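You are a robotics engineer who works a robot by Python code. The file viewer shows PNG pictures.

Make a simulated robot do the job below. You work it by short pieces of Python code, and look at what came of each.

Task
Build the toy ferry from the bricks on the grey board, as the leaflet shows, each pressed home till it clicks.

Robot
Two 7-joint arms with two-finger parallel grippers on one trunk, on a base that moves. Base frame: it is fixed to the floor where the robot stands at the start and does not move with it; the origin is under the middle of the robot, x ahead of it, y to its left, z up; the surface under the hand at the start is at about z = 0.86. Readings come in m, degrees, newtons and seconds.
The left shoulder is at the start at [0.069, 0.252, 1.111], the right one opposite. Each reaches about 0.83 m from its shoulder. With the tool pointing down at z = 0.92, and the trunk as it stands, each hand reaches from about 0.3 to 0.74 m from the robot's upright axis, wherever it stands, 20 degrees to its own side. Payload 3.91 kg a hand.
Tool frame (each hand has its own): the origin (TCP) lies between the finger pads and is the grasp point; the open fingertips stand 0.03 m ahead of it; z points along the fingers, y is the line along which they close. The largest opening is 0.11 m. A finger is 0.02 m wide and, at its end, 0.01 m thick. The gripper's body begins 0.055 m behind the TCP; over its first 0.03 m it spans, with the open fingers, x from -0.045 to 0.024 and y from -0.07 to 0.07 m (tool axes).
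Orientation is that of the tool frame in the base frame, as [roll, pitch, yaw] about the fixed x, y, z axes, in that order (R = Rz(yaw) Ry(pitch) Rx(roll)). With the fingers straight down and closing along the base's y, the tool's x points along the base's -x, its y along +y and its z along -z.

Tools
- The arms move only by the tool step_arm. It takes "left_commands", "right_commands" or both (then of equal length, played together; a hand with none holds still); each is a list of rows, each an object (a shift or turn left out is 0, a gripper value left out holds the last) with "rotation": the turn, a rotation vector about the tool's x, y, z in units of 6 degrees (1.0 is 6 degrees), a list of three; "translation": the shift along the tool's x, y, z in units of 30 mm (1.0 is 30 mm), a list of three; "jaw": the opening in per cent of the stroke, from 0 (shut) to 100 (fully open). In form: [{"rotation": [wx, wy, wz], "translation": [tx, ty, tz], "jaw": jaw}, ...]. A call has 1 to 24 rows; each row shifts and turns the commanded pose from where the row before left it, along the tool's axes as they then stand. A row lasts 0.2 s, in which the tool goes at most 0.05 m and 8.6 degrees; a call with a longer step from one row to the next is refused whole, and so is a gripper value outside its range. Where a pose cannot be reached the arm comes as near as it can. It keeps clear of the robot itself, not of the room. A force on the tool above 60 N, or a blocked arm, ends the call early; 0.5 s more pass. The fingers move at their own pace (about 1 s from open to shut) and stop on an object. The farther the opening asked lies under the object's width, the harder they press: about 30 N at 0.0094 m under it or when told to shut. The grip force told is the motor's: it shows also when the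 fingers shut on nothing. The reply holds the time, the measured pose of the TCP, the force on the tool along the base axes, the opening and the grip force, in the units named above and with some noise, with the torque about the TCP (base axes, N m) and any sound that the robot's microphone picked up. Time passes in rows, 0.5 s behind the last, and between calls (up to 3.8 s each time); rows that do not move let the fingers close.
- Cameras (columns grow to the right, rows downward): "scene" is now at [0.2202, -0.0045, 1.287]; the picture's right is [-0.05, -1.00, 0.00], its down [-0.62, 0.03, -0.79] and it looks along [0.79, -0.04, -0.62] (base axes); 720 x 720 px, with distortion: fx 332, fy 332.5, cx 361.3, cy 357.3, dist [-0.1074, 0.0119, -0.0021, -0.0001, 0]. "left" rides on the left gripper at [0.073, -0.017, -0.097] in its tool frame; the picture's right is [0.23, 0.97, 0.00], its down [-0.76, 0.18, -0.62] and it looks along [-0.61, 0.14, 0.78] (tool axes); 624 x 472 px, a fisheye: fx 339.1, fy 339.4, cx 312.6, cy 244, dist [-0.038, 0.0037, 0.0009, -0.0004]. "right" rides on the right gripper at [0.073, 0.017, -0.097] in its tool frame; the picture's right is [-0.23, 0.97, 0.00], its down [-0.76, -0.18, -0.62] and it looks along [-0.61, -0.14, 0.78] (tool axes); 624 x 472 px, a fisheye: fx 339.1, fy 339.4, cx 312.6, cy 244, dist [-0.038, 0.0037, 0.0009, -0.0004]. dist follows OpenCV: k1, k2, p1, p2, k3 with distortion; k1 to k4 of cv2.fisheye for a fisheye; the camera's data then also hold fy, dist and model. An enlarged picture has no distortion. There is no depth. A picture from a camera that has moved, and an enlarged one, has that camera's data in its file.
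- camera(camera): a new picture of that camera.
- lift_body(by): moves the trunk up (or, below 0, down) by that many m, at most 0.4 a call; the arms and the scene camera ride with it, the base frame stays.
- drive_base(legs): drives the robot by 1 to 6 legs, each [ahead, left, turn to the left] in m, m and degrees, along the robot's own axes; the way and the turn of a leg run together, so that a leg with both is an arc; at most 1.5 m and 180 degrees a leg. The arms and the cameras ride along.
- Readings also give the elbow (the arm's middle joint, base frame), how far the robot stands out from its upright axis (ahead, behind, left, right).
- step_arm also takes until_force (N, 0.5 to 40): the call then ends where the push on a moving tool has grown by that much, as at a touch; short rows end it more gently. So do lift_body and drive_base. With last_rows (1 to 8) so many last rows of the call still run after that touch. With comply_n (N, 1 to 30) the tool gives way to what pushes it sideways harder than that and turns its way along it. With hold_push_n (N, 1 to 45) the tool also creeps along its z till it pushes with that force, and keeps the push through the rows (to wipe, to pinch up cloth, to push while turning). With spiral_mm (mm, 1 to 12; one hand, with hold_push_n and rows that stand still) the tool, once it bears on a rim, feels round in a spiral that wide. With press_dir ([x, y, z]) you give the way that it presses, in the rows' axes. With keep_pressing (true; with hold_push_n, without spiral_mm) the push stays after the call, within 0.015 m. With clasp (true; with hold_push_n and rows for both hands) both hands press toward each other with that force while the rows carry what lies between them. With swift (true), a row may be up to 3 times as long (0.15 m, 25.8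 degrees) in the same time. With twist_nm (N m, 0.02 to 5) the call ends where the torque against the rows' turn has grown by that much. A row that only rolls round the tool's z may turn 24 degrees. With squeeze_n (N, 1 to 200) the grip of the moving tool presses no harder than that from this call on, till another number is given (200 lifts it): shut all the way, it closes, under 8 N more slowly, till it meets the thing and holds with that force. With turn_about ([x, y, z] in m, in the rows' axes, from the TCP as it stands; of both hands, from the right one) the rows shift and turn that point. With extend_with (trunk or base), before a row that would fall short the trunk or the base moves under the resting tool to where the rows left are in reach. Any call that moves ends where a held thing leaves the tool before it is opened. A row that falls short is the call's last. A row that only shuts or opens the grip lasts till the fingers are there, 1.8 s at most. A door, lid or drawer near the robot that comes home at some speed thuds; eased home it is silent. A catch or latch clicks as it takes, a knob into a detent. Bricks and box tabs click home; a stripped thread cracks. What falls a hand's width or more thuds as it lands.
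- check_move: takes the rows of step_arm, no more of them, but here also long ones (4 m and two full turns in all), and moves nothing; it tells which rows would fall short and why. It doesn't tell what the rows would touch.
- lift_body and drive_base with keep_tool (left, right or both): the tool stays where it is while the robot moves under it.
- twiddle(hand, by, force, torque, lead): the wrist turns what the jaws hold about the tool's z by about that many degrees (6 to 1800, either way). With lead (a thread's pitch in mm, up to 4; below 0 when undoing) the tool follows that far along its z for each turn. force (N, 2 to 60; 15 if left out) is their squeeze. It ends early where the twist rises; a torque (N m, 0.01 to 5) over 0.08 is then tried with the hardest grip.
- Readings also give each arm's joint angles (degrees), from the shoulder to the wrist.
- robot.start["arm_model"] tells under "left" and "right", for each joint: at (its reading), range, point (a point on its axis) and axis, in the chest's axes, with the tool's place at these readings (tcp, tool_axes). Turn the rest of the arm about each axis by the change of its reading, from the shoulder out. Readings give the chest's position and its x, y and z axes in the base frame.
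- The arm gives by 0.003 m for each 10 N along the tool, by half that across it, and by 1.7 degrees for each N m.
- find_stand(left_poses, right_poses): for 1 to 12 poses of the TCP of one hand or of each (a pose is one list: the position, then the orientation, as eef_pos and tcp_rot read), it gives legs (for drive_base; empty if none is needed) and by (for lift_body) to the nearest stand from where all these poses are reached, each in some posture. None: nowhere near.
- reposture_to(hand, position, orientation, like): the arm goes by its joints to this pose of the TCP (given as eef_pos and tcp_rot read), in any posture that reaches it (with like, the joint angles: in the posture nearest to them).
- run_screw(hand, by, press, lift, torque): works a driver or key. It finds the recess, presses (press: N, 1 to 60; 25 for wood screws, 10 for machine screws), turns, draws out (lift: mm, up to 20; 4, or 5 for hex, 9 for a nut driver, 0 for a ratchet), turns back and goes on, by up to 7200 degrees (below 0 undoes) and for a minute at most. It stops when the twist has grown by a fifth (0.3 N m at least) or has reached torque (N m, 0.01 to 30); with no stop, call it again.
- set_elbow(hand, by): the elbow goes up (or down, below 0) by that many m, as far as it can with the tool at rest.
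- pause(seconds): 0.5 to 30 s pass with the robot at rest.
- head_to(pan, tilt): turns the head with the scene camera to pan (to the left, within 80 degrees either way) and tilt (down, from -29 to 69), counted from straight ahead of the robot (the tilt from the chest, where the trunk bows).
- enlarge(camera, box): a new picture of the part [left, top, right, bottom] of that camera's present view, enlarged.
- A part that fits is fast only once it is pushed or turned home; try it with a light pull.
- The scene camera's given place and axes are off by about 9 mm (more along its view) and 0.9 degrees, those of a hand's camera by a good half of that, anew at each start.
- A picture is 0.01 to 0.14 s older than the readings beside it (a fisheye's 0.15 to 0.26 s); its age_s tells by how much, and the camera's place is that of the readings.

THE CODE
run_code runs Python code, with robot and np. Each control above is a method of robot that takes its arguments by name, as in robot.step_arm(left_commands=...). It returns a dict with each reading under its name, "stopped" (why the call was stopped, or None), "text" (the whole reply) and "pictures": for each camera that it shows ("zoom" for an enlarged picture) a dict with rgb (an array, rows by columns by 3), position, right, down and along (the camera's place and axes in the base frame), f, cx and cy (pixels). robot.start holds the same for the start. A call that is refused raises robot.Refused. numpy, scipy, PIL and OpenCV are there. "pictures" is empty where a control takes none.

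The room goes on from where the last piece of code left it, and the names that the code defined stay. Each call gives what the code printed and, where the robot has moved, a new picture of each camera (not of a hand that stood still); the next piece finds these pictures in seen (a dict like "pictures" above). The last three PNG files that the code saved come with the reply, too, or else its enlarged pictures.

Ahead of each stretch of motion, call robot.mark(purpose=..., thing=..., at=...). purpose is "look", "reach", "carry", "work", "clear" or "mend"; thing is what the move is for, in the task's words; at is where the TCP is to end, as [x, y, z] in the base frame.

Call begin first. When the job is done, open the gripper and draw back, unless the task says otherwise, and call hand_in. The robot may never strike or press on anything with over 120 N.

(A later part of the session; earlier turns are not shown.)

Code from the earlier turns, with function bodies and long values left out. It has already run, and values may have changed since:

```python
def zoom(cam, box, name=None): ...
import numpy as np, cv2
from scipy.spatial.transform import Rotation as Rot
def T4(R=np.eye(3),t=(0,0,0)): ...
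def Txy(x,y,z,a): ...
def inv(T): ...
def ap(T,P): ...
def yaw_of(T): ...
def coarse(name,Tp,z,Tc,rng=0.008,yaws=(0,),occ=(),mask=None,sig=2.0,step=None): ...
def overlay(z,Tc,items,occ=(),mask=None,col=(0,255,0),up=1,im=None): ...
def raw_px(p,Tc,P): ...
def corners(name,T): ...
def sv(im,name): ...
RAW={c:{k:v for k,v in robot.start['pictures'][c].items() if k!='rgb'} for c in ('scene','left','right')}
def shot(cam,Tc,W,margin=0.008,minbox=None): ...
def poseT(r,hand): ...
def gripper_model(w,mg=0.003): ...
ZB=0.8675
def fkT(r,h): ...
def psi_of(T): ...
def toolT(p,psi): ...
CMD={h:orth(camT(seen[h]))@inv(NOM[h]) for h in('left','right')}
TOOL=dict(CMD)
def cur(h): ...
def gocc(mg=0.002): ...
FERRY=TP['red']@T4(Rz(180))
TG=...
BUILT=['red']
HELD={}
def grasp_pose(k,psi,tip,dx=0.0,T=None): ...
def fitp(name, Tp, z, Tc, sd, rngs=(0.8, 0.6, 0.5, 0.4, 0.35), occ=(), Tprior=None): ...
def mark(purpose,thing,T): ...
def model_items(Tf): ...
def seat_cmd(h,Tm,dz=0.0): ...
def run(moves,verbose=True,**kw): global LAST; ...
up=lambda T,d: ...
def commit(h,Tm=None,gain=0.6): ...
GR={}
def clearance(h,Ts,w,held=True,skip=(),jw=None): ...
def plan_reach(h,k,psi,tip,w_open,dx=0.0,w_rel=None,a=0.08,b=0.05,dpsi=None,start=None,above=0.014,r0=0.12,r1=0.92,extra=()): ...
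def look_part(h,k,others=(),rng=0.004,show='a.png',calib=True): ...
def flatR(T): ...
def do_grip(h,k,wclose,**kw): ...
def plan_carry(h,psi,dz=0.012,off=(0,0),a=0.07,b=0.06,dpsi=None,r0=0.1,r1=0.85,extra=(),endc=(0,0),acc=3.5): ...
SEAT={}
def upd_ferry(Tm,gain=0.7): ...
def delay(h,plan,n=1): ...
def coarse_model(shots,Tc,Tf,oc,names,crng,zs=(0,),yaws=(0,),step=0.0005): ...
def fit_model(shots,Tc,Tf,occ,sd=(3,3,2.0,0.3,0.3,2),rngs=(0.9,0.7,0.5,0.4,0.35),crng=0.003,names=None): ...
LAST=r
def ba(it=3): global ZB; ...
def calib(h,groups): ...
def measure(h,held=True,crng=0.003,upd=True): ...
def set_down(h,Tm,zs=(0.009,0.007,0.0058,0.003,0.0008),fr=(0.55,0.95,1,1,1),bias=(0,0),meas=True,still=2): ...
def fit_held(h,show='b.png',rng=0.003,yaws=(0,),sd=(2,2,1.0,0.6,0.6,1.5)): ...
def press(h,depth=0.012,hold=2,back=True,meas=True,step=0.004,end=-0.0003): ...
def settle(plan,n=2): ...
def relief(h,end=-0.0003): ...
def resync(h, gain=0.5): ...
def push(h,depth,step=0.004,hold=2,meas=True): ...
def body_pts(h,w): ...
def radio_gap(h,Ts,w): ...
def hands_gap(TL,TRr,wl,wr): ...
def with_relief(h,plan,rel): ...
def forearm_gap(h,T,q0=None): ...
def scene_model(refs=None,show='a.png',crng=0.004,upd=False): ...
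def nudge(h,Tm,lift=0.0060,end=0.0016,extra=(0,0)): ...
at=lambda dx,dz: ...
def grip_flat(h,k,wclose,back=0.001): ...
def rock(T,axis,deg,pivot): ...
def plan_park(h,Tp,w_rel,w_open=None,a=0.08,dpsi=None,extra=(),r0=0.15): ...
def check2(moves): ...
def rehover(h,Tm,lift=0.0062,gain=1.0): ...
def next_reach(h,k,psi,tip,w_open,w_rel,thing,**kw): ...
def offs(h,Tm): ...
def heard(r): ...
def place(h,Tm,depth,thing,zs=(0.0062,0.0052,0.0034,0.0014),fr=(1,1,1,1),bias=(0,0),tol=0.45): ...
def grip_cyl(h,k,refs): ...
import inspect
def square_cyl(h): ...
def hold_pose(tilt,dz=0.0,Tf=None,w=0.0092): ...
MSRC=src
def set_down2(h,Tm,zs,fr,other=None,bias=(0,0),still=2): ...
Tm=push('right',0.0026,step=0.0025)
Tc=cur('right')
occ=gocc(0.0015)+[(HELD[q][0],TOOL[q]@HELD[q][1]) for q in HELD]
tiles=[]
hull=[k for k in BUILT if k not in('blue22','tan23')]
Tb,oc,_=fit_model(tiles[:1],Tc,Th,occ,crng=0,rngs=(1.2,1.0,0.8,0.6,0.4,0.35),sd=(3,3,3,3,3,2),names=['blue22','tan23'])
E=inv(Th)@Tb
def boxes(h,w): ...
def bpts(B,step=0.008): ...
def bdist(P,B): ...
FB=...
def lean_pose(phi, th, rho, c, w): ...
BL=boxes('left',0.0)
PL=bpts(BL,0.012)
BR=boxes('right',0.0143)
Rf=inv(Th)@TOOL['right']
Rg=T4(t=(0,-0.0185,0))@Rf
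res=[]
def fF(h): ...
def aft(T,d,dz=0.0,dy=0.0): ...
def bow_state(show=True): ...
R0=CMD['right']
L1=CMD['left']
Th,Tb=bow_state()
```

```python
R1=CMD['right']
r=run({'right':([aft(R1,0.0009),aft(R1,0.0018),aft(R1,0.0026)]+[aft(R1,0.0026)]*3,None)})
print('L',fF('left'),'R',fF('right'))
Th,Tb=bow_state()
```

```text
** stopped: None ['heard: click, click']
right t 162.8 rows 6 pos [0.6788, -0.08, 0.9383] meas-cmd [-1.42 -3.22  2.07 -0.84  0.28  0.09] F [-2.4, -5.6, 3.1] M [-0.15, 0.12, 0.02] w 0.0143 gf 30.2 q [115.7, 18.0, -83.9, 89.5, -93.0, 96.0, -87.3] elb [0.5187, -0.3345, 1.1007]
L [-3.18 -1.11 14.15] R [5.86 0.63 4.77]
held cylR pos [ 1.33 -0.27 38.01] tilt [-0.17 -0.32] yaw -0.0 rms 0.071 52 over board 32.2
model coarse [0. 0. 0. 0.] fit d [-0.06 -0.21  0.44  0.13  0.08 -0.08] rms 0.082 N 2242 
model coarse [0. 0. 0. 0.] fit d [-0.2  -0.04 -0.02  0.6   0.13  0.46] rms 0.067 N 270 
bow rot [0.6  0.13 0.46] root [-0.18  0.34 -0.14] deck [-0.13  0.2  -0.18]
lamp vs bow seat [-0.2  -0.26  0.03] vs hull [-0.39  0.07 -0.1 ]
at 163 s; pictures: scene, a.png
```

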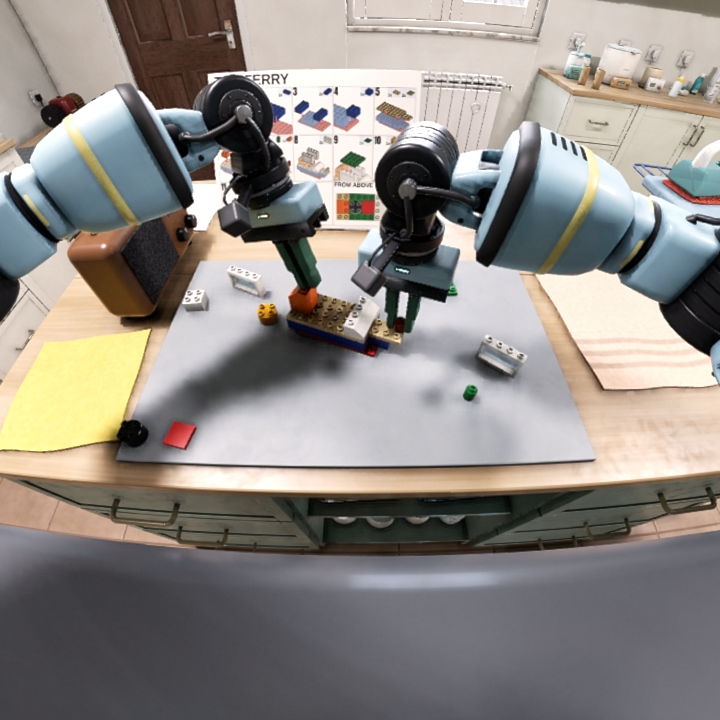

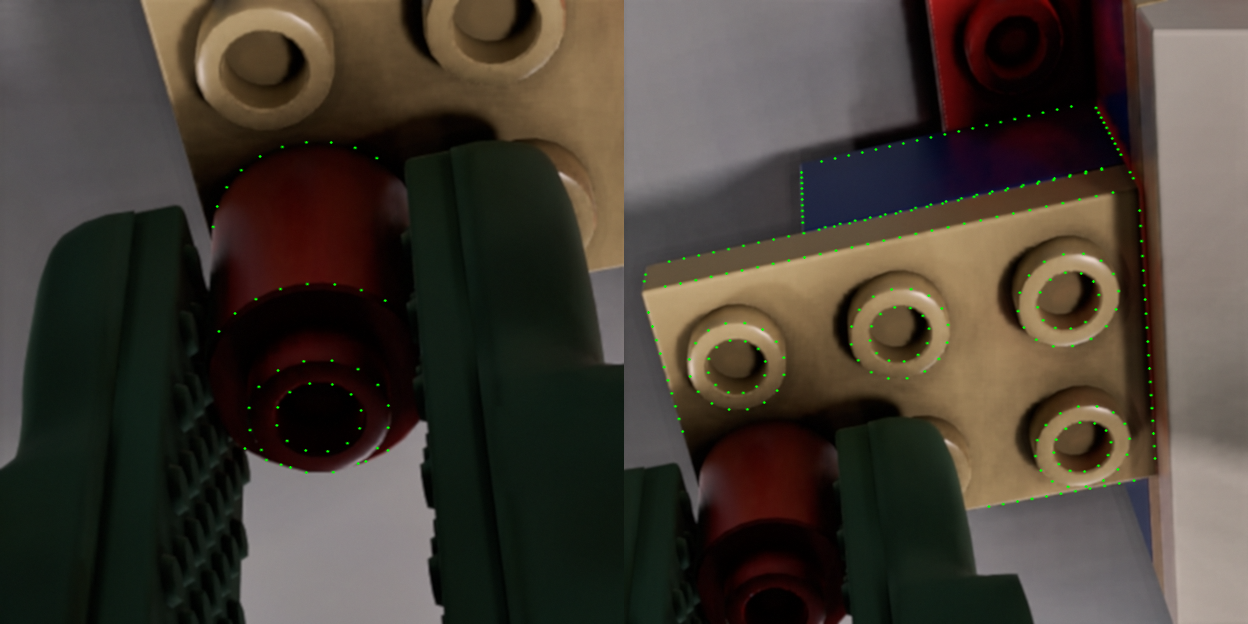

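```python
R2=CMD['right']; rel=[aft(R2,-0.0014,0.0012),aft(R2,-0.0034,0.0023)]
commit('right')
pl=plan_reach('right','cylG',-29.5,0.0098,0.030,dx=0.0025,w_rel=0.024,start=rel[-1],a=0.045,b=0.04,above=0.012)
pl=with_relief('right',pl,rel)
for T,j in zip(*pl): print(T[:3,3].round(4),round(psi_of(T),1),j)
print(hands_gap([CMD['left']],pl[0],0.009,0.024))
```

```text
rows 9 clear 0:cylR 3:cylR 3:cylR 1:cylR 12:cylR 25:cylR 33:cylG 19:cylG 13:cylG
every row is in reach
[ 0.6795 -0.078   0.9374] -29.4 None
[ 0.6785 -0.0797  0.9385] -29.4 None
[ 0.6785 -0.0797  0.9385] -29.4 0.024
[ 0.6784 -0.0798  0.9458] -29.4 None
[ 0.6699 -0.0859  0.9638] -29.4 None
[ 0.6411 -0.1065  0.9705] -29.4 None
[ 0.6117 -0.1276  0.9666] -29.5 None
[ 0.5839 -0.1476  0.9548] -29.5 0.03
[ 0.571  -0.1568  0.9402] -29.5 None
[ 0.5697 -0.1577  0.9332] -29.5 None
[38, 40, 40, 41, 49, 82, 114, 146, 160, 161]
at 163 s; pictures: scene
```

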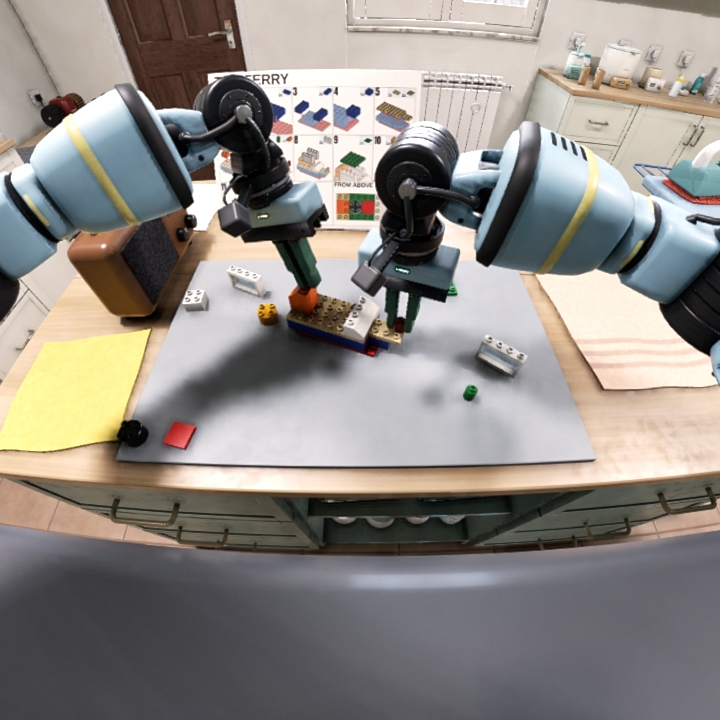

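```python
pl=plan_reach('right','cylG',-29.5,0.0098,0.030,dx=0.0025,w_rel=0.025,start=rel[-1],a=0.075,b=0.04,above=0.012)
pl=with_relief('right',pl,rel+[rel[-1]])
cl=clearance('right',pl[0],0.0143,held=False,jw=pl[1]); print(cl)
vals=[int(x.split(':')[0]) for x in cl.split()][4:]
assert min(vals)>=2
mark('reach','green round brick (starboard lamp)',grasp_pose('cylG',*GR['cylG']))
r=run({'right':settle(pl,3)})
print('L',fF('left'))
T1=look_part('right','cylG',others=[['winR']],calib=False); resync('right',0.5)
sv(zoom('scene',[350,305,420,365])['rgb'],'b.png')
```

```text
rows 9 clear 1:cylR 3:cylR 3:cylR 4:cylR 21:cylR 33:cylR 37:cylG 20:cylG 13:cylG
every row is in reach
0:cylR 0:cylR 0:cylR 3:cylR 3:cylR 4:cylR 21:cylR 33:cylR 37:cylG 20:cylG 13:cylG
right t 166.5 rows 14 pos [0.5713, -0.1583, 0.9329] meas-cmd [ 1.59 -0.6  -0.28 -0.31  0.06  0.1 ] F [0.0, 0.4, 0.5] M [-0.02, 0.01, -0.02] w 0.0304 gf 0.0 q [112.6, 38.7, -81.5, 120.0, -91.8, 96.8, -77.9] elb [0.4514, -0.4414, 1.0902]
L [-2.33 -1.97 14.24]
part cylG seen-map [ 3.08 -0.82 -0.26 -0.03  0.04 -0.  ] rms 0.093 99 | tool-cmd [ 2.43 -0.44  1.46 -0.26  0.2   0.09]
at 167 s; pictures: scene, right, a.png, b.png
```

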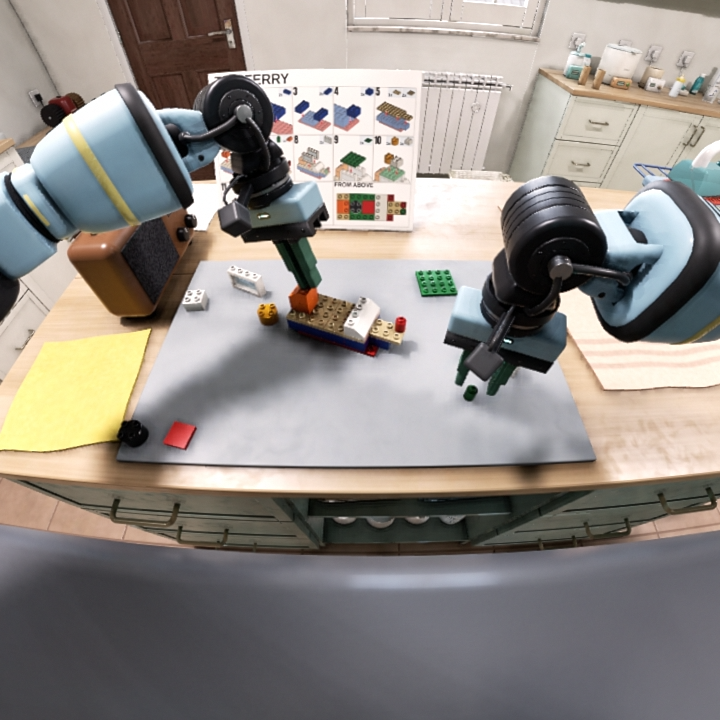

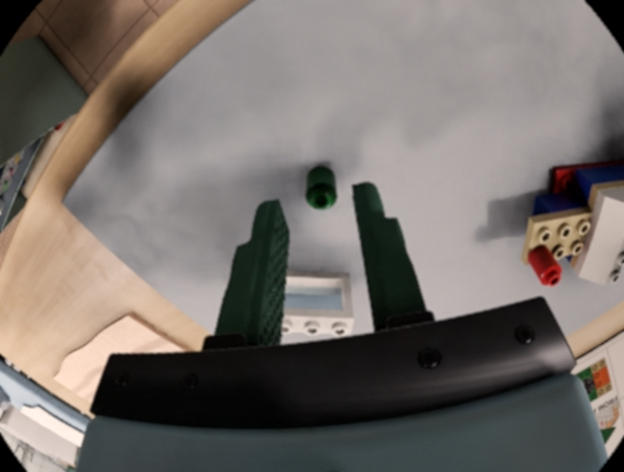

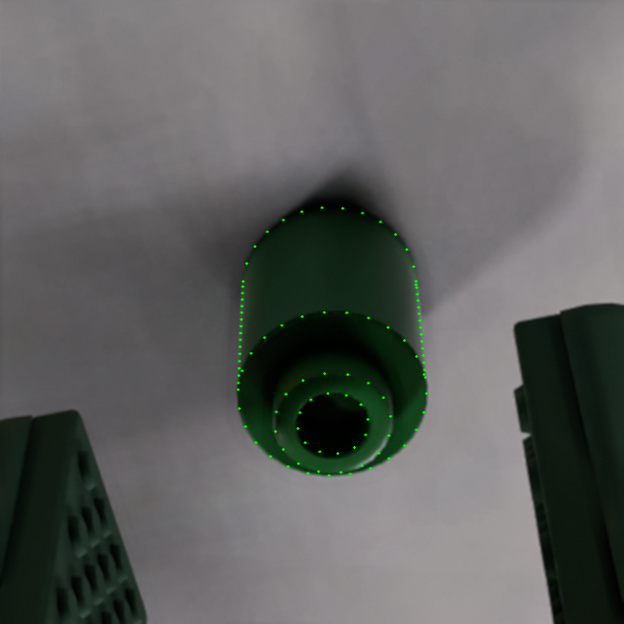

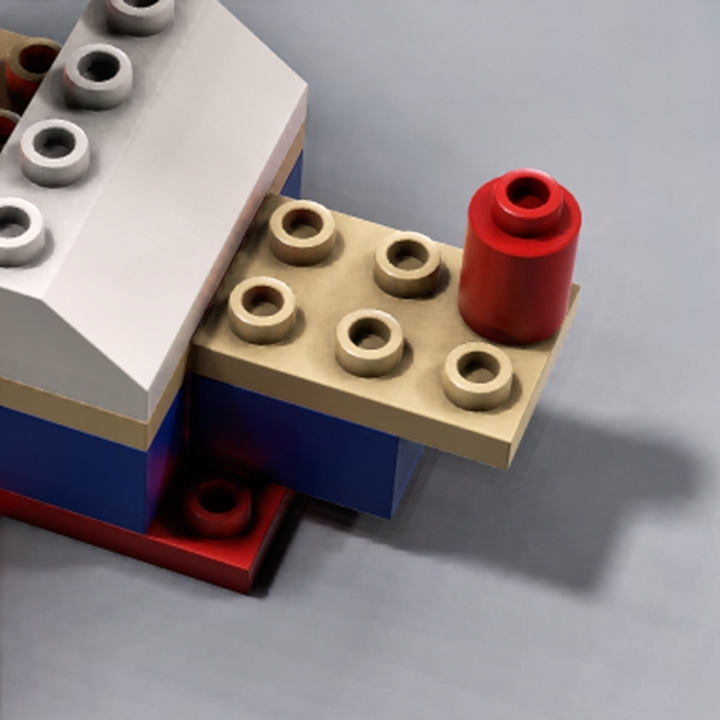

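```python
r=grip_cyl('right','cylG',[['winR']])
print(TOOL['right'][:3,3], poseT(r,'right')[:3,3], fkT(r,'right')[:3,3], CMD['right'][:3,3])
square_cyl('right')
```

```text
grip clear 11:cylG 6:cylG 6:cylG 6:cylG
right t 168.5 rows 7 pos [0.5713, -0.1583, 0.9068] meas-cmd [ 0.13 -0.1   0.75 -0.45  0.02  0.25] F [-0.1, -0.5, 0.1] M [-0.02, 0.04, 0.02] w 0.0145 gf 29.7 q [109.8, 38.9, -83.3, 119.7, -95.4, 94.8, -78.4] elb [0.4521, -0.4407, 1.0757]
Traceback (most recent call last):
  File "code126", line 1, in <module>
    r=grip_cyl('right','cylG',[['winR']])
  File "code106", line 5, in grip_cyl
    st=dict(cam=h,C0=orth(camT(shots[0][0])),shots=shots,occ=gocc(),d=np.zeros(6),obs=[]); align(st,rng=0.003,pri=0.35); Tc2=stT(st); Tt=toolvis(st)
                                                                                           ~~~~~^^^^^^^^^^^^^^^^^^^^^^^
  File "code25", line 11, in align
    s=least_squares(f,np.zeros(6),loss='soft_l1',f_scale=0.3); st['d']=s.x*1e-3
  File "code25", line 10, in f
    def f(d): return np.r_[np.concatenate([(proj(z,st['C0']@T6(ERR[h])@T6(d*1e-3),P)-uv)/z['f']*200*min(1,n/200) for z,k,P,uv,n in obs]),d*np.array([.1,.1,.15,.1,.1,.1])]
                           ~~~~~~~~~~~~~~^^^^^^^^^^^^^^^^^^^^^^^^^^^^^^^^^^^^^^^^^^^^^^^^^^^^^^^^^^^^^^^^^^^^^^^^^^^^^^^^^^^^^^^^^^^^^^^
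ValueError: need at least one array to concatenate
at 169 s; pictures: scene, right, 759_zoom.png
```

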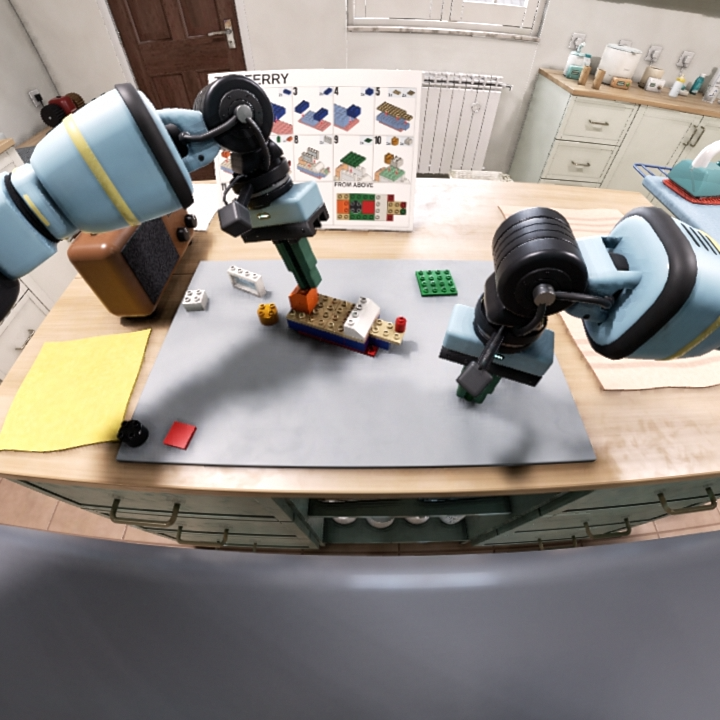

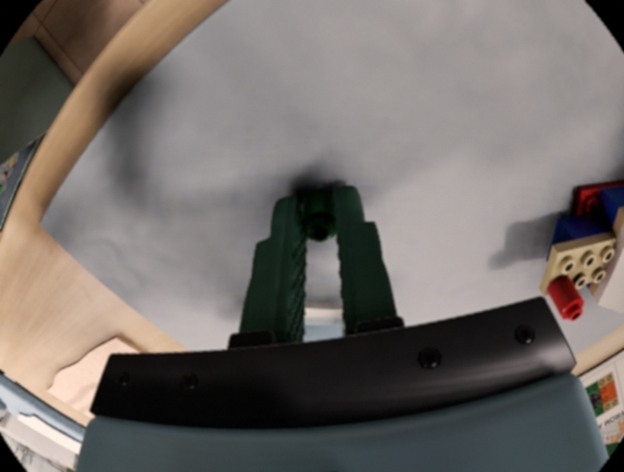

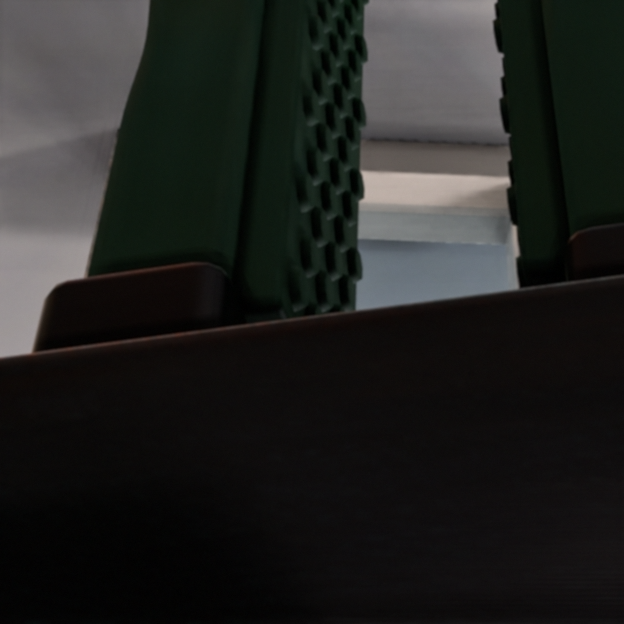

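```python
h='right';k='cylG'; square_cyl(h); H=HELD[h][1]
Tc=cur(h); Tt=TOOL[h]; print('z: vis',(TOOL[h][2,3]-ZB)*1000,'read',(poseT(LAST,h)[2,3]-ZB)*1000,'fk',(fkT(LAST,h)[2,3]-ZB)*1000,'cmd',(CMD[h][2,3]-ZB)*1000)
out=[]
for rep in range(3):
    T=Tt@H; T=Txy(T[0,3],T[1,3],Tt[2,3]-0.0388,yaw_of(T)); z=shot(h,Tc,corners(k,T),margin=0.003); occ=[(gripper_model(LAST[h+'_grip_width'],0.0006),Tt)]
    T1,_=coarse(k,T,z,Tc,rng=0.003,occ=occ,step=0.0003); T1,mt=fitp(k,T1,z,Tc,(2,2,0.02,0.05,0.05,0.01),occ=occ)
    T3,mt3=fitp(k,T1,z,Tc,(2,2,3,0.05,0.05,0.01),occ=occ)
    print('fixed',((inv(Tt)@T1)[:3,3]*1000).round(2),round(mt['rms'],3),len(mt['P']),'free',((inv(Tt)@T3)[:3,3]*1000).round(2),round(mt3['rms'],3))
im=overlay(z,Tc,[(k,T1)],occ); sv(np.hstack([im,np.clip((z['rgb']/255.)**0.5*330,0,255).astype(np.uint8)]),'a.png')
W=np.vstack([corners(q,FERRY@TG[q]) for q in('tan23','cylR','blue22')]); zt=zoom('right',[494,180,624,330]); zt['cam']='right'
Tq,oc,_=fit_model([zt],Tc,FERRY,gocc(0.002),crng=0.003,rngs=(0.9,0.6,0.45,0.4),sd=(3,3,3,0.2,0.2,0.3)); print('ferry z seen',(Tq[2,3]-ZB)*1000)
sv(overlay(zt,Tc,model_items(Tq),oc),'b.png')
```

```text
[[ 0.     -1.      0.     -0.0025]
 [-1.     -0.      0.     -0.    ]
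 [ 0.      0.     -1.      0.0398]
 [ 0.      0.      0.      1.    ]]
z: vis 38.329443613549955 read 39.11695961446804 fk 38.222192895387195 cmd 38.37056918910675
fixed [-0.87 -0.34 38.8 ] 0.06 53 free [-0.52 -0.27 38.28] 0.088
fixed [-0.86 -0.34 38.8 ] 0.075 51 free [-0.51 -0.27 38.27] 0.082
fixed [-0.87 -0.34 38.8 ] 0.056 54 free [-0.55 -0.28 38.32] 0.088
model coarse [0.5 1.  0.  0. ] fit d [ 0.52  1.15  0.08  0.17 -0.1  -0.1 ] rms 0.119 N 424 
ferry z seen 0.0844538446109766
at 169 s; pictures: a.png, b.png
```

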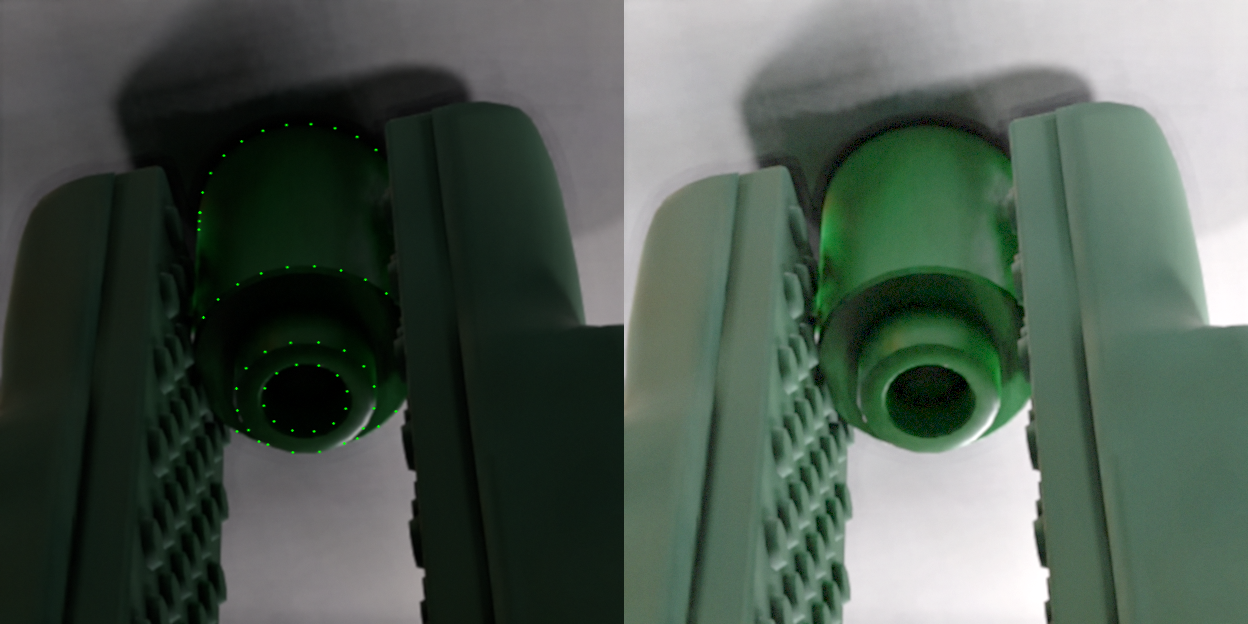

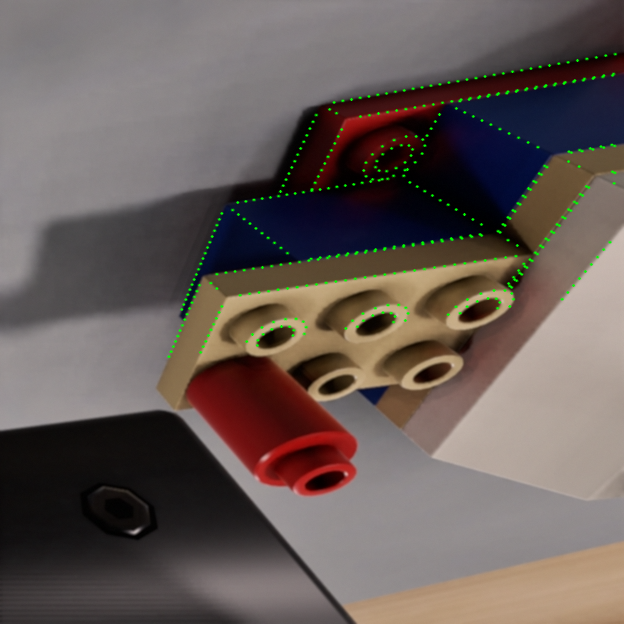

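```python
H1=inv(Tt)@T3; H1[2,3]=0.0383; H1[0,3]=-0.00053; HELD['right']=('cylG',H1); print(H1.round(4))
Ts=plan_carry('right',-29.5,dz=0.012,off=(0,-0.003),a=0.05,b=0.025,endc=(0,-0.02))
for T in Ts: print((ap(inv(FERRY),ap(T,[0,0,0.0383]))*1000).round(1),round(psi_of(T),1))
g=hands_gap([CMD['left']],Ts,0.009,0.0143); print(g)
cl=clearance('right',Ts,0.0145); vals=[int(x.split(':')[0]) for x in cl.split()]
assert min(vals)>=2 and min(g)>25
mark('carry','green round brick (starboard lamp)',up(Ts[-1],-0.012))
r=run({'right':settle((Ts,None),4)})
print('L',fF('left'))
Tm=measure('right')
```

```text
[[ 0.00e+00 -1.00e+00 -1.80e-03 -5.00e-04]
 [-1.00e+00  0.00e+00 -5.10e-03 -3.00e-04]
 [ 5.10e-03  1.80e-03 -1.00e+00  3.83e-02]
 [ 0.00e+00  0.00e+00  0.00e+00  1.00e+00]]
rows 8 clear 52:winR 52:winR 54:winR 49:tan23 24:cylR 14:cylR 4:cylR 1:cylR
every row is in reach
[208.8 -44.9   5.2] -29.6
[205.8 -44.5  20. ] -29.6
[188.2 -42.3  37.7] -29.6
[155.4 -37.4  50.5] -29.7
[121.  -30.8  56.6] -29.8
[ 96.8 -23.3  55.6] -29.9
[ 87.8 -14.8  47.9] -29.9
[ 87.5 -11.6  44. ] -29.9
[163, 159, 140, 108, 73, 49, 41, 41]
Traceback (most recent call last):
  File "code128", line 6, in <module>
    assert min(vals)>=2 and min(g)>25
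           ^^^^^^^^^^^^^^^^^^^^^^^^^^
AssertionError
at 169 s; pictures: scene
```

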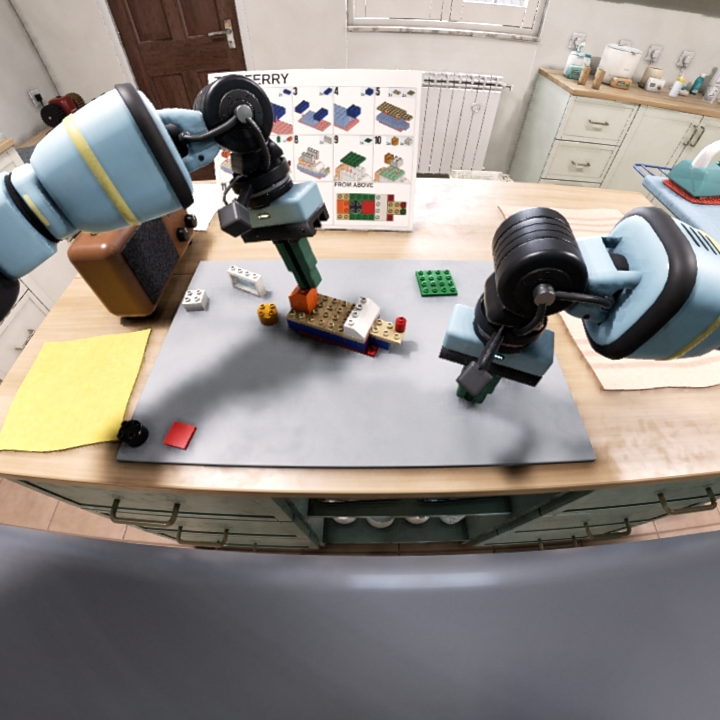

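```python
Ts=plan_carry('right',-29.5,dz=0.012,off=(0,-0.0048),a=0.05,b=0.025,endc=(0,-0.02))
cl=clearance('right',Ts,0.0145); vals=[int(x.split(':')[0]) for x in cl.split()]
assert min(vals)>=2
mark('carry','green round brick (starboard lamp)',up(Ts[-1],-0.012))
r=run({'right':settle((Ts,None),4)})
print('L',fF('left'))
Tm=measure('right')
```

```text
rows 8 clear 52:winR 52:winR 55:winR 49:tan23 25:cylR 16:cylR 6:cylR 3:cylR
every row is in reach
right t 171.0 rows 12 pos [0.6588, -0.0685, 0.9495] meas-cmd [-0.09  0.19 -0.48 -0.19 -0.12  0.07] F [0.1, 0.4, 0.1] M [-0.02, 0.01, 0.05] w 0.0145 gf 29.6 q [115.5, 18.4, -82.2, 94.1, -92.5, 97.2, -82.7] elb [0.5171, -0.3416, 1.1026]
L [-2.64 -1.43 14.66]
held cylG pos [-0.71 -0.09 38.3 ] tilt [ 0.08 -0.63] yaw 0.0 rms 0.066 51 over board 43.8
model coarse [ 1.  -0.5  0.   0. ] fit d [ 0.66 -0.44 -0.39  0.26  0.15 -0.02] rms 0.485 N 1876   <<< POOR FIT
model coarse [0. 0. 0. 0.] fit d [ 0.2  -0.18  0.65 -0.16 -0.14  0.03] rms 0.095 N 2389 
>> held vs seat (ferry axes): mm [-0.21 -4.03 11.6 ] tilt [0.41 0.07] yaw -0.2 | tool-cmd [-0.43 -0.79 -0.18 -0.16  0.15 -0.19]
at 171 s; pictures: scene, right, a.png
```

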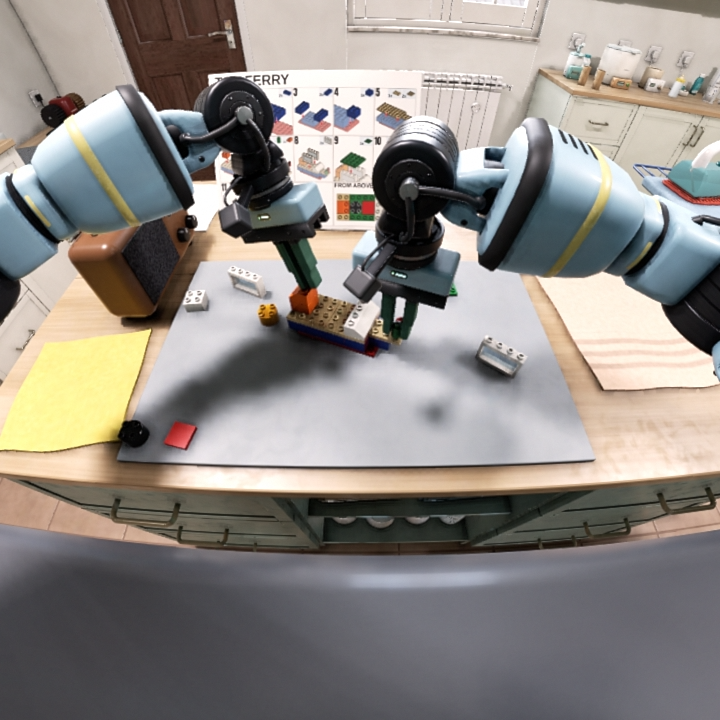

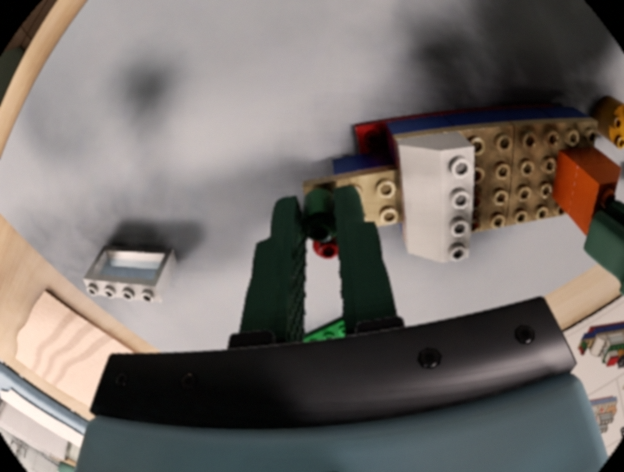

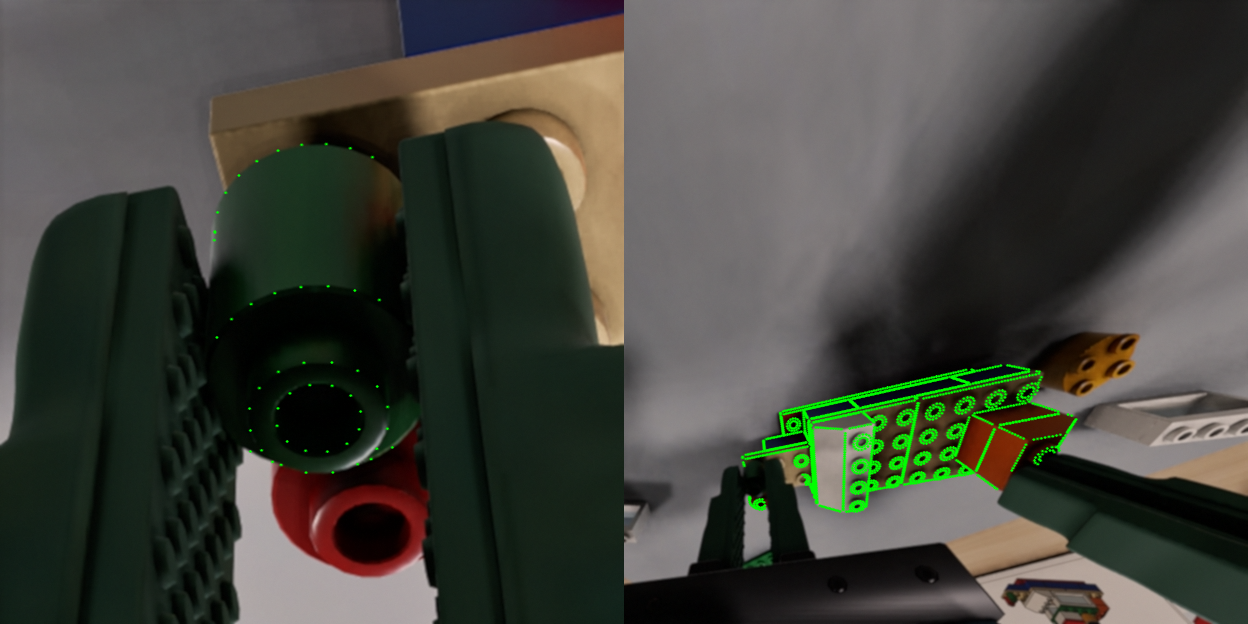

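```python
def cyl_upright(h):
    k,H=HELD[h]; H2=H.copy(); H2[:3,:3]=np.round(H[:3,:3]); HELD[h]=(k,H2); fit_held(h,show=None,rng=0.0012,sd=(1,1,0.02,0.08,0.08,1))
cyl_upright('right'); print(offs('right',Tm))
src=MSRC.replace("sd=(1,1,0.05 if MOD[HELD[h][0]]['nx']==1 else 0.7,0.5,0.5,1)","sd=((1,1,0.02,0.05,0.05,1) if MOD[HELD[h][0]]['nx']==1 else (1,1,0.7,0.5,0.5,1))"); exec(src); MSRC=src
resync('right',0.5)
mark('carry','green round brick (starboard lamp)',seat_cmd('right',Tm))
Tm=set_down2('right',Tm,(0.0095,0.0072,0.0060,0.0052,0.0038,0.0024),(0.5,0.9,1,1,1,1),bias=(0,-0.0001))
print('L',fF('left'),'R',fF('right'))
```

```text
held cylG pos [-0.65 -0.27 38.3 ] tilt [ 0.01 -0.03] yaw -0.0 rms 0.084 48 over board 43.8
[-0.03368479 -4.09735118 11.60591256]
right t 172.7 rows 8 pos [0.6627, -0.0721, 0.9402] meas-cmd [ 0.52 -1.06 -0.45 -0.33  0.15 -0.12] F [0.4, -1.0, 1.8] M [-0.03, -0.02, 0.02] w 0.0145 gf 30.2 q [114.8, 18.5, -82.7, 93.6, -93.4, 96.5, -83.4] elb [0.5154, -0.342, 1.099]
mean [-0.34, 2.65, 14.44] [0.3, -0.39, 1.2]
held cylG pos [-0.65 -0.39 38.3 ] tilt [ 0.01 -0.03] yaw -0.0 rms 0.074 48 over board 34.6
model coarse [ 1.  -0.5 -1.5  0. ] fit d [ 1.26 -0.68 -1.37  0.26 -0.05 -0.03] rms 0.489 N 1903   <<< POOR FIT
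model coarse [0. 0. 0. 0.] fit d [ 0.08 -0.04  0.77 -0.1   0.06  0.06] rms 0.103 N 2184 
>> held vs seat (ferry axes): mm [ 0.3  -0.43  3.23] tilt [-0.16  0.06] yaw -0.16 | tool-cmd [-1.64 -1.05 -0.08 -0.26  0.24 -0.3 ]
L [-2.13 -1.61 14.44] R [0.19 0.45 1.2 ]
at 173 s; pictures: scene, right, a.png
```

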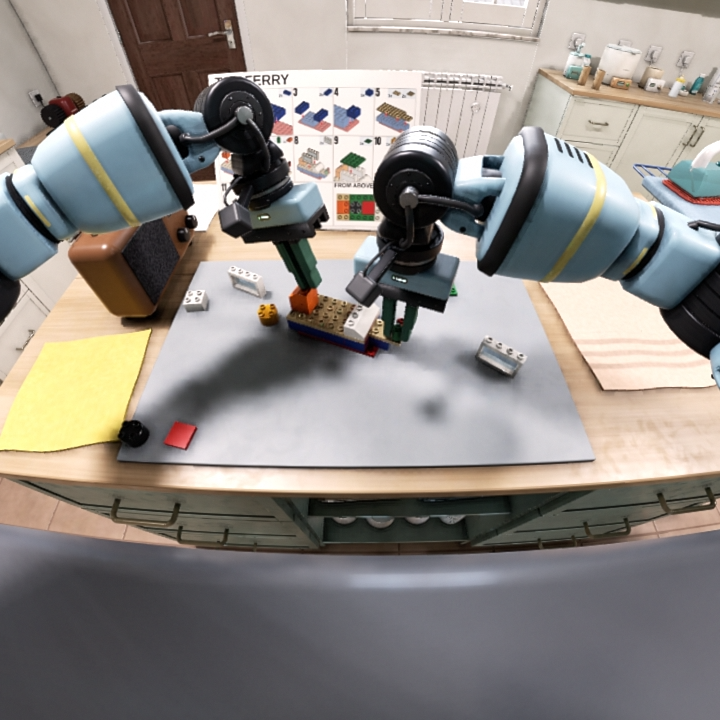

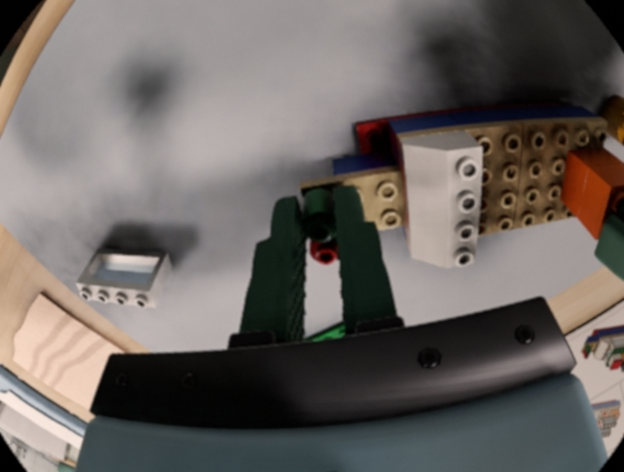

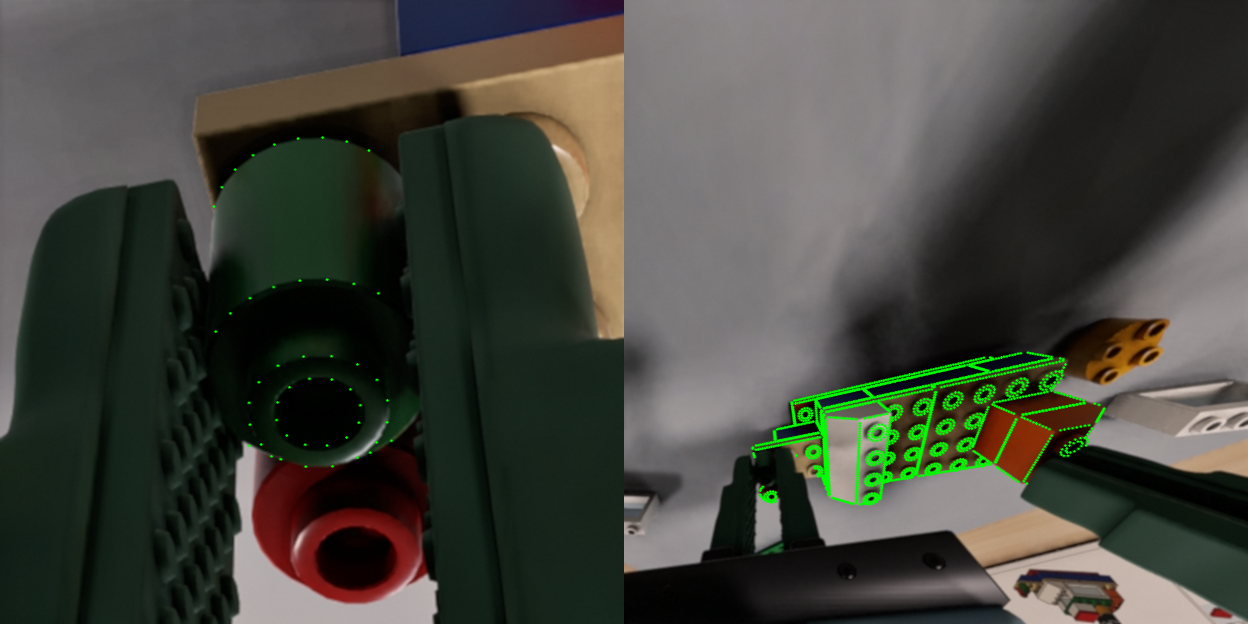

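```python
Th,Tb=bow_state()
Tc=cur('right'); k='cylR'; z=shot('right',Tc,corners('cylR',Th@TG[k]),margin=0.003); occ=gocc(0.001)+[('cylG',TOOL['right']@HELD['right'][1])]
T1,mt=fitp(k,Th@TG[k],z,Tc,(1,1,0.02,0.02,0.02,0.01),occ=occ); print('red lamp vs model',((inv(Th)@T1)[:3,3]*1000).round(2),mt['rms'],len(mt['P']))
print('green in ferry',((inv(Th)@TOOL['right']@HELD['right'][1])[:3,3]*1000).round(2))
sv(zoom('scene',[365,300,425,360])['rgb'],'b.png')
```

```text
held cylG pos [-0.66 -0.21 38.29] tilt [ 0.03 -0.45] yaw -0.0 rms 0.083 51 over board 34.6
model coarse [ 0.5 -0.5  0.   0. ] fit d [ 0.45 -0.28 -0.62  0.16  0.03  0.02] rms 0.081 N 2353 
model coarse [0. 0. 0. 0.] fit d [-0.18  0.74  0.43  0.48  0.82 -0.15] rms 0.066 N 184 
bow rot [ 0.48  0.82 -0.15] root [-0.09  0.54 -0.37] deck [ 0.27  0.28 -0.61]
lamp vs bow seat [-0.13 -0.64  4.2 ] vs hull [ 0.18 -0.44  3.29]
red lamp vs model [88.79  7.48 32.  ] 0.07805892126055905 33
green in ferry [88.18 -8.44 35.29]
at 173 s; pictures: a.png, b.png
```

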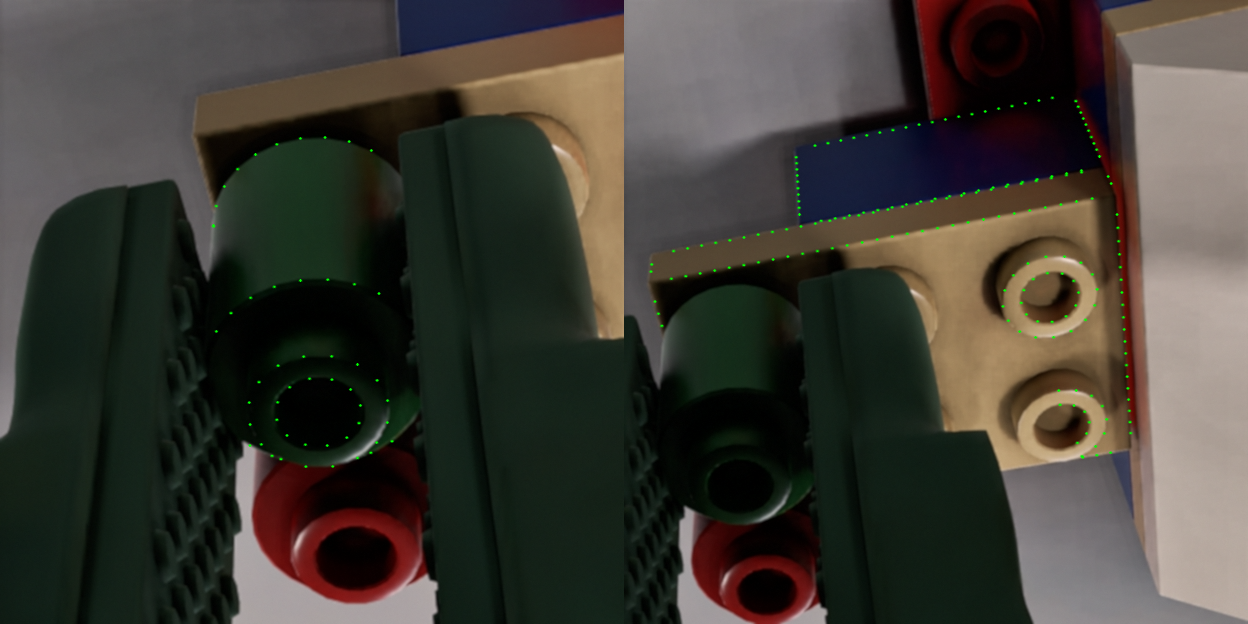

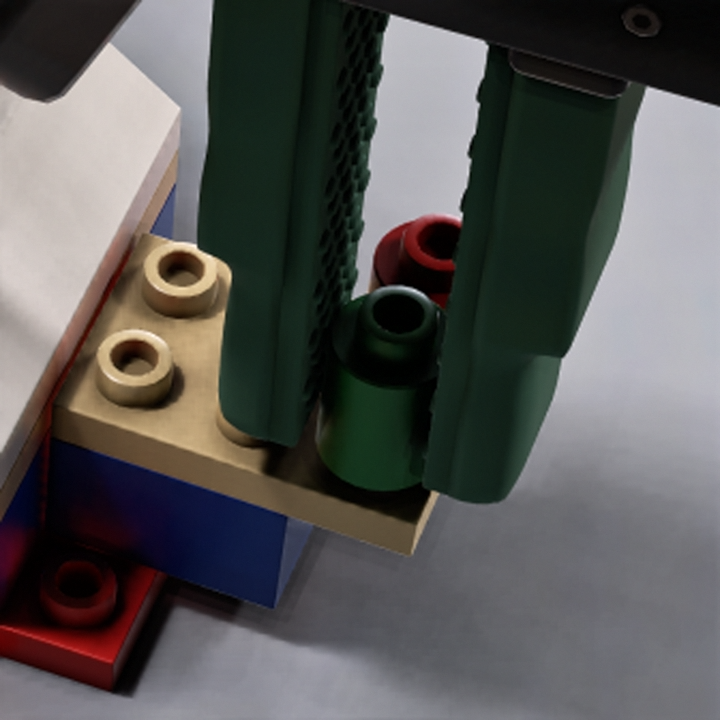

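```python
S=SEAT['right']; mark('work','green round brick (starboard lamp)',S)
Ts=[aft(S,0.0006,0.0017,0.0001),aft(S,0.0012,0.0009,0.0002),aft(S,0.0017,0.0001,0.0002)]
r=run({'right':(Ts+[Ts[-1]]*3,None)})
print('L',fF('left'),'R',fF('right'))
Th,Tb=bow_state()
```

```text
right t 174.0 rows 6 pos [0.6621, -0.0717, 0.9393] meas-cmd [-1.1  -2.03  0.95 -0.42  0.2  -0.12] F [-1.8, -3.3, 3.8] M [-0.14, 0.01, 0.01] w 0.0145 gf 29.9 q [114.7, 18.4, -82.8, 93.4, -93.5, 96.5, -83.5] elb [0.5122, -0.3379, 1.0988]
L [-2.86 -1.12 14.26] R [2.83 0.16 3.6 ]
held cylG pos [-0.64 -0.13 38.29] tilt [-0.02 -0.75] yaw -0.0 rms 0.072 52 over board 33.2
model coarse [-0.5 -0.5  0.   0. ] fit d [-0.7  -0.24  0.19  0.16  0.04 -0.11] rms 0.081 N 2337 
model coarse [0. 0. 0. 0.] fit d [-0.23  0.94  0.74  0.45  1.19 -0.4 ] rms 0.065 N 186 
bow rot [ 0.45  1.19 -0.4 ] root [-0.11  0.5  -0.43] deck [ 0.42  0.19 -0.77]
lamp vs bow seat [-0.11 -0.37  2.3 ] vs hull [ 0.29 -0.3   1.13]
at 174 s; pictures: scene, a.png
```

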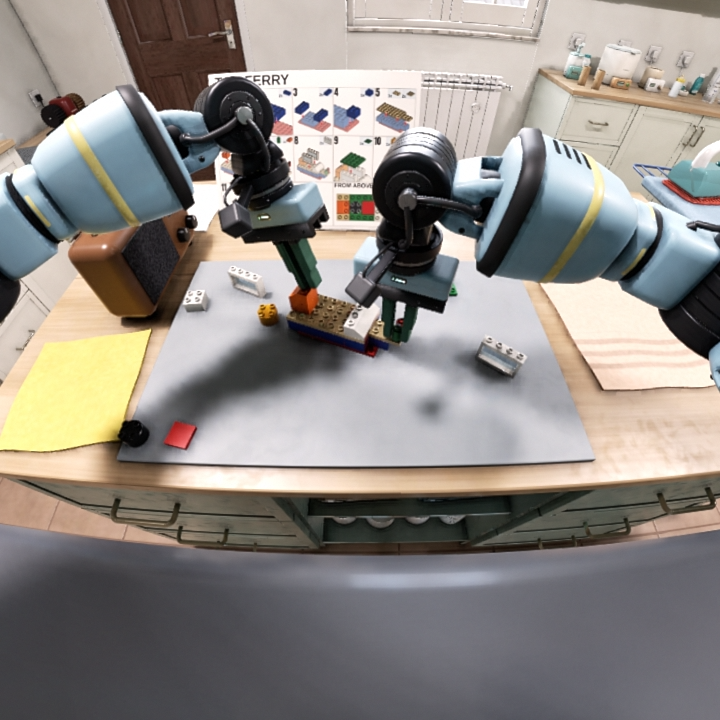

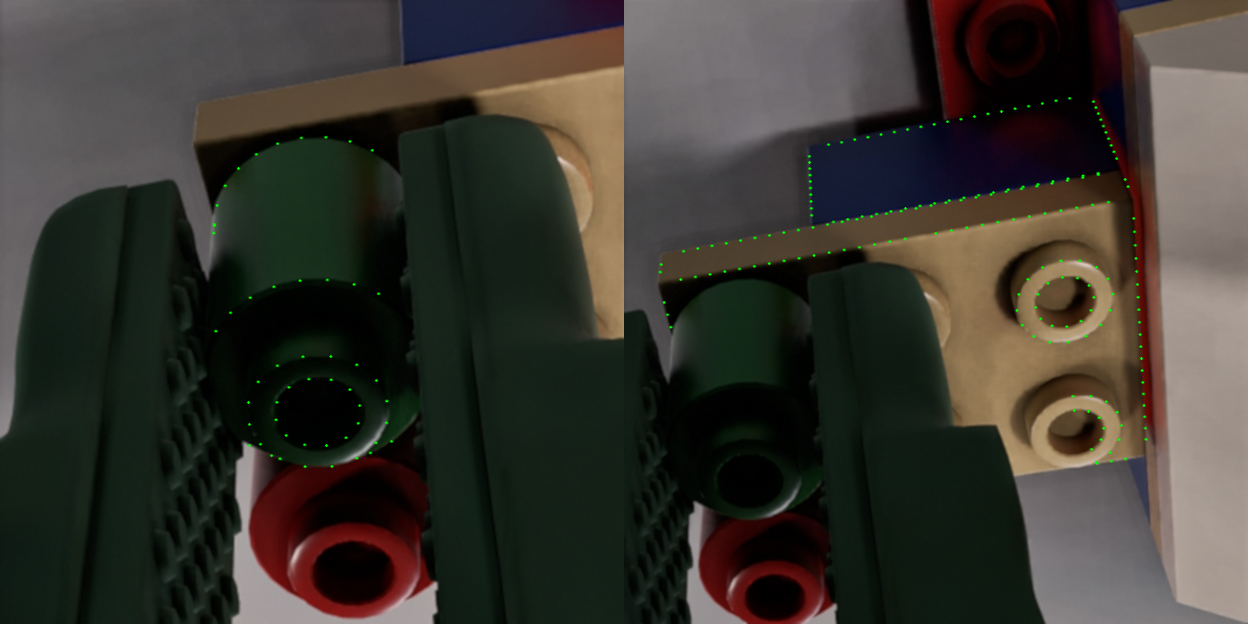

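```python
Ts=[aft(S,0.0027,0.0000,0.0002),aft(S,0.0034,-0.0006,0.0002),aft(S,0.0039,-0.0014,0.0002),aft(S,0.0042,-0.0021,0.0002)]
r=run({'right':(Ts+[Ts[-1]]*3,None)})
print('L',fF('left'),'R',fF('right'))
Th,Tb=bow_state()
```

```text
** stopped: None ['heard: click']
right t 175.5 rows 7 pos [0.6641, -0.07, 0.9384] meas-cmd [-0.35 -2.5   2.25 -0.55  0.16  0.08] F [-3.8, -6.9, 5.1] M [-0.23, 0.16, -0.01] w 0.0145 gf 29.9 q [114.6, 18.0, -83.0, 93.2, -93.7, 96.6, -83.8] elb [0.5143, -0.3356, 1.0965]
L [-3.46 -0.76 14.11] R [ 7.4  -0.13  4.38]
held cylG pos [-0.62 -0.29 38.29] tilt [-0.13 -0.37] yaw -0.0 rms 0.094 51 over board 32.6
model coarse [-1.   1.   1.5  0. ] fit d [-1.09  1.22  0.91  0.19  0.08  0.05] rms 0.078 N 2344 
model coarse [0. 0. 0. 0.] fit d [-0.24  1.14 -0.22  0.83  0.04 -0.55] rms 0.077 N 170 
bow rot [ 0.83  0.04 -0.55] root [-0.24  0.51 -0.27] deck [-0.22 -0.01 -0.28]
lamp vs bow seat [-0.22 -0.32  0.28] vs hull [-0.52 -0.48 -0.13]
at 176 s; pictures: scene, a.png
```

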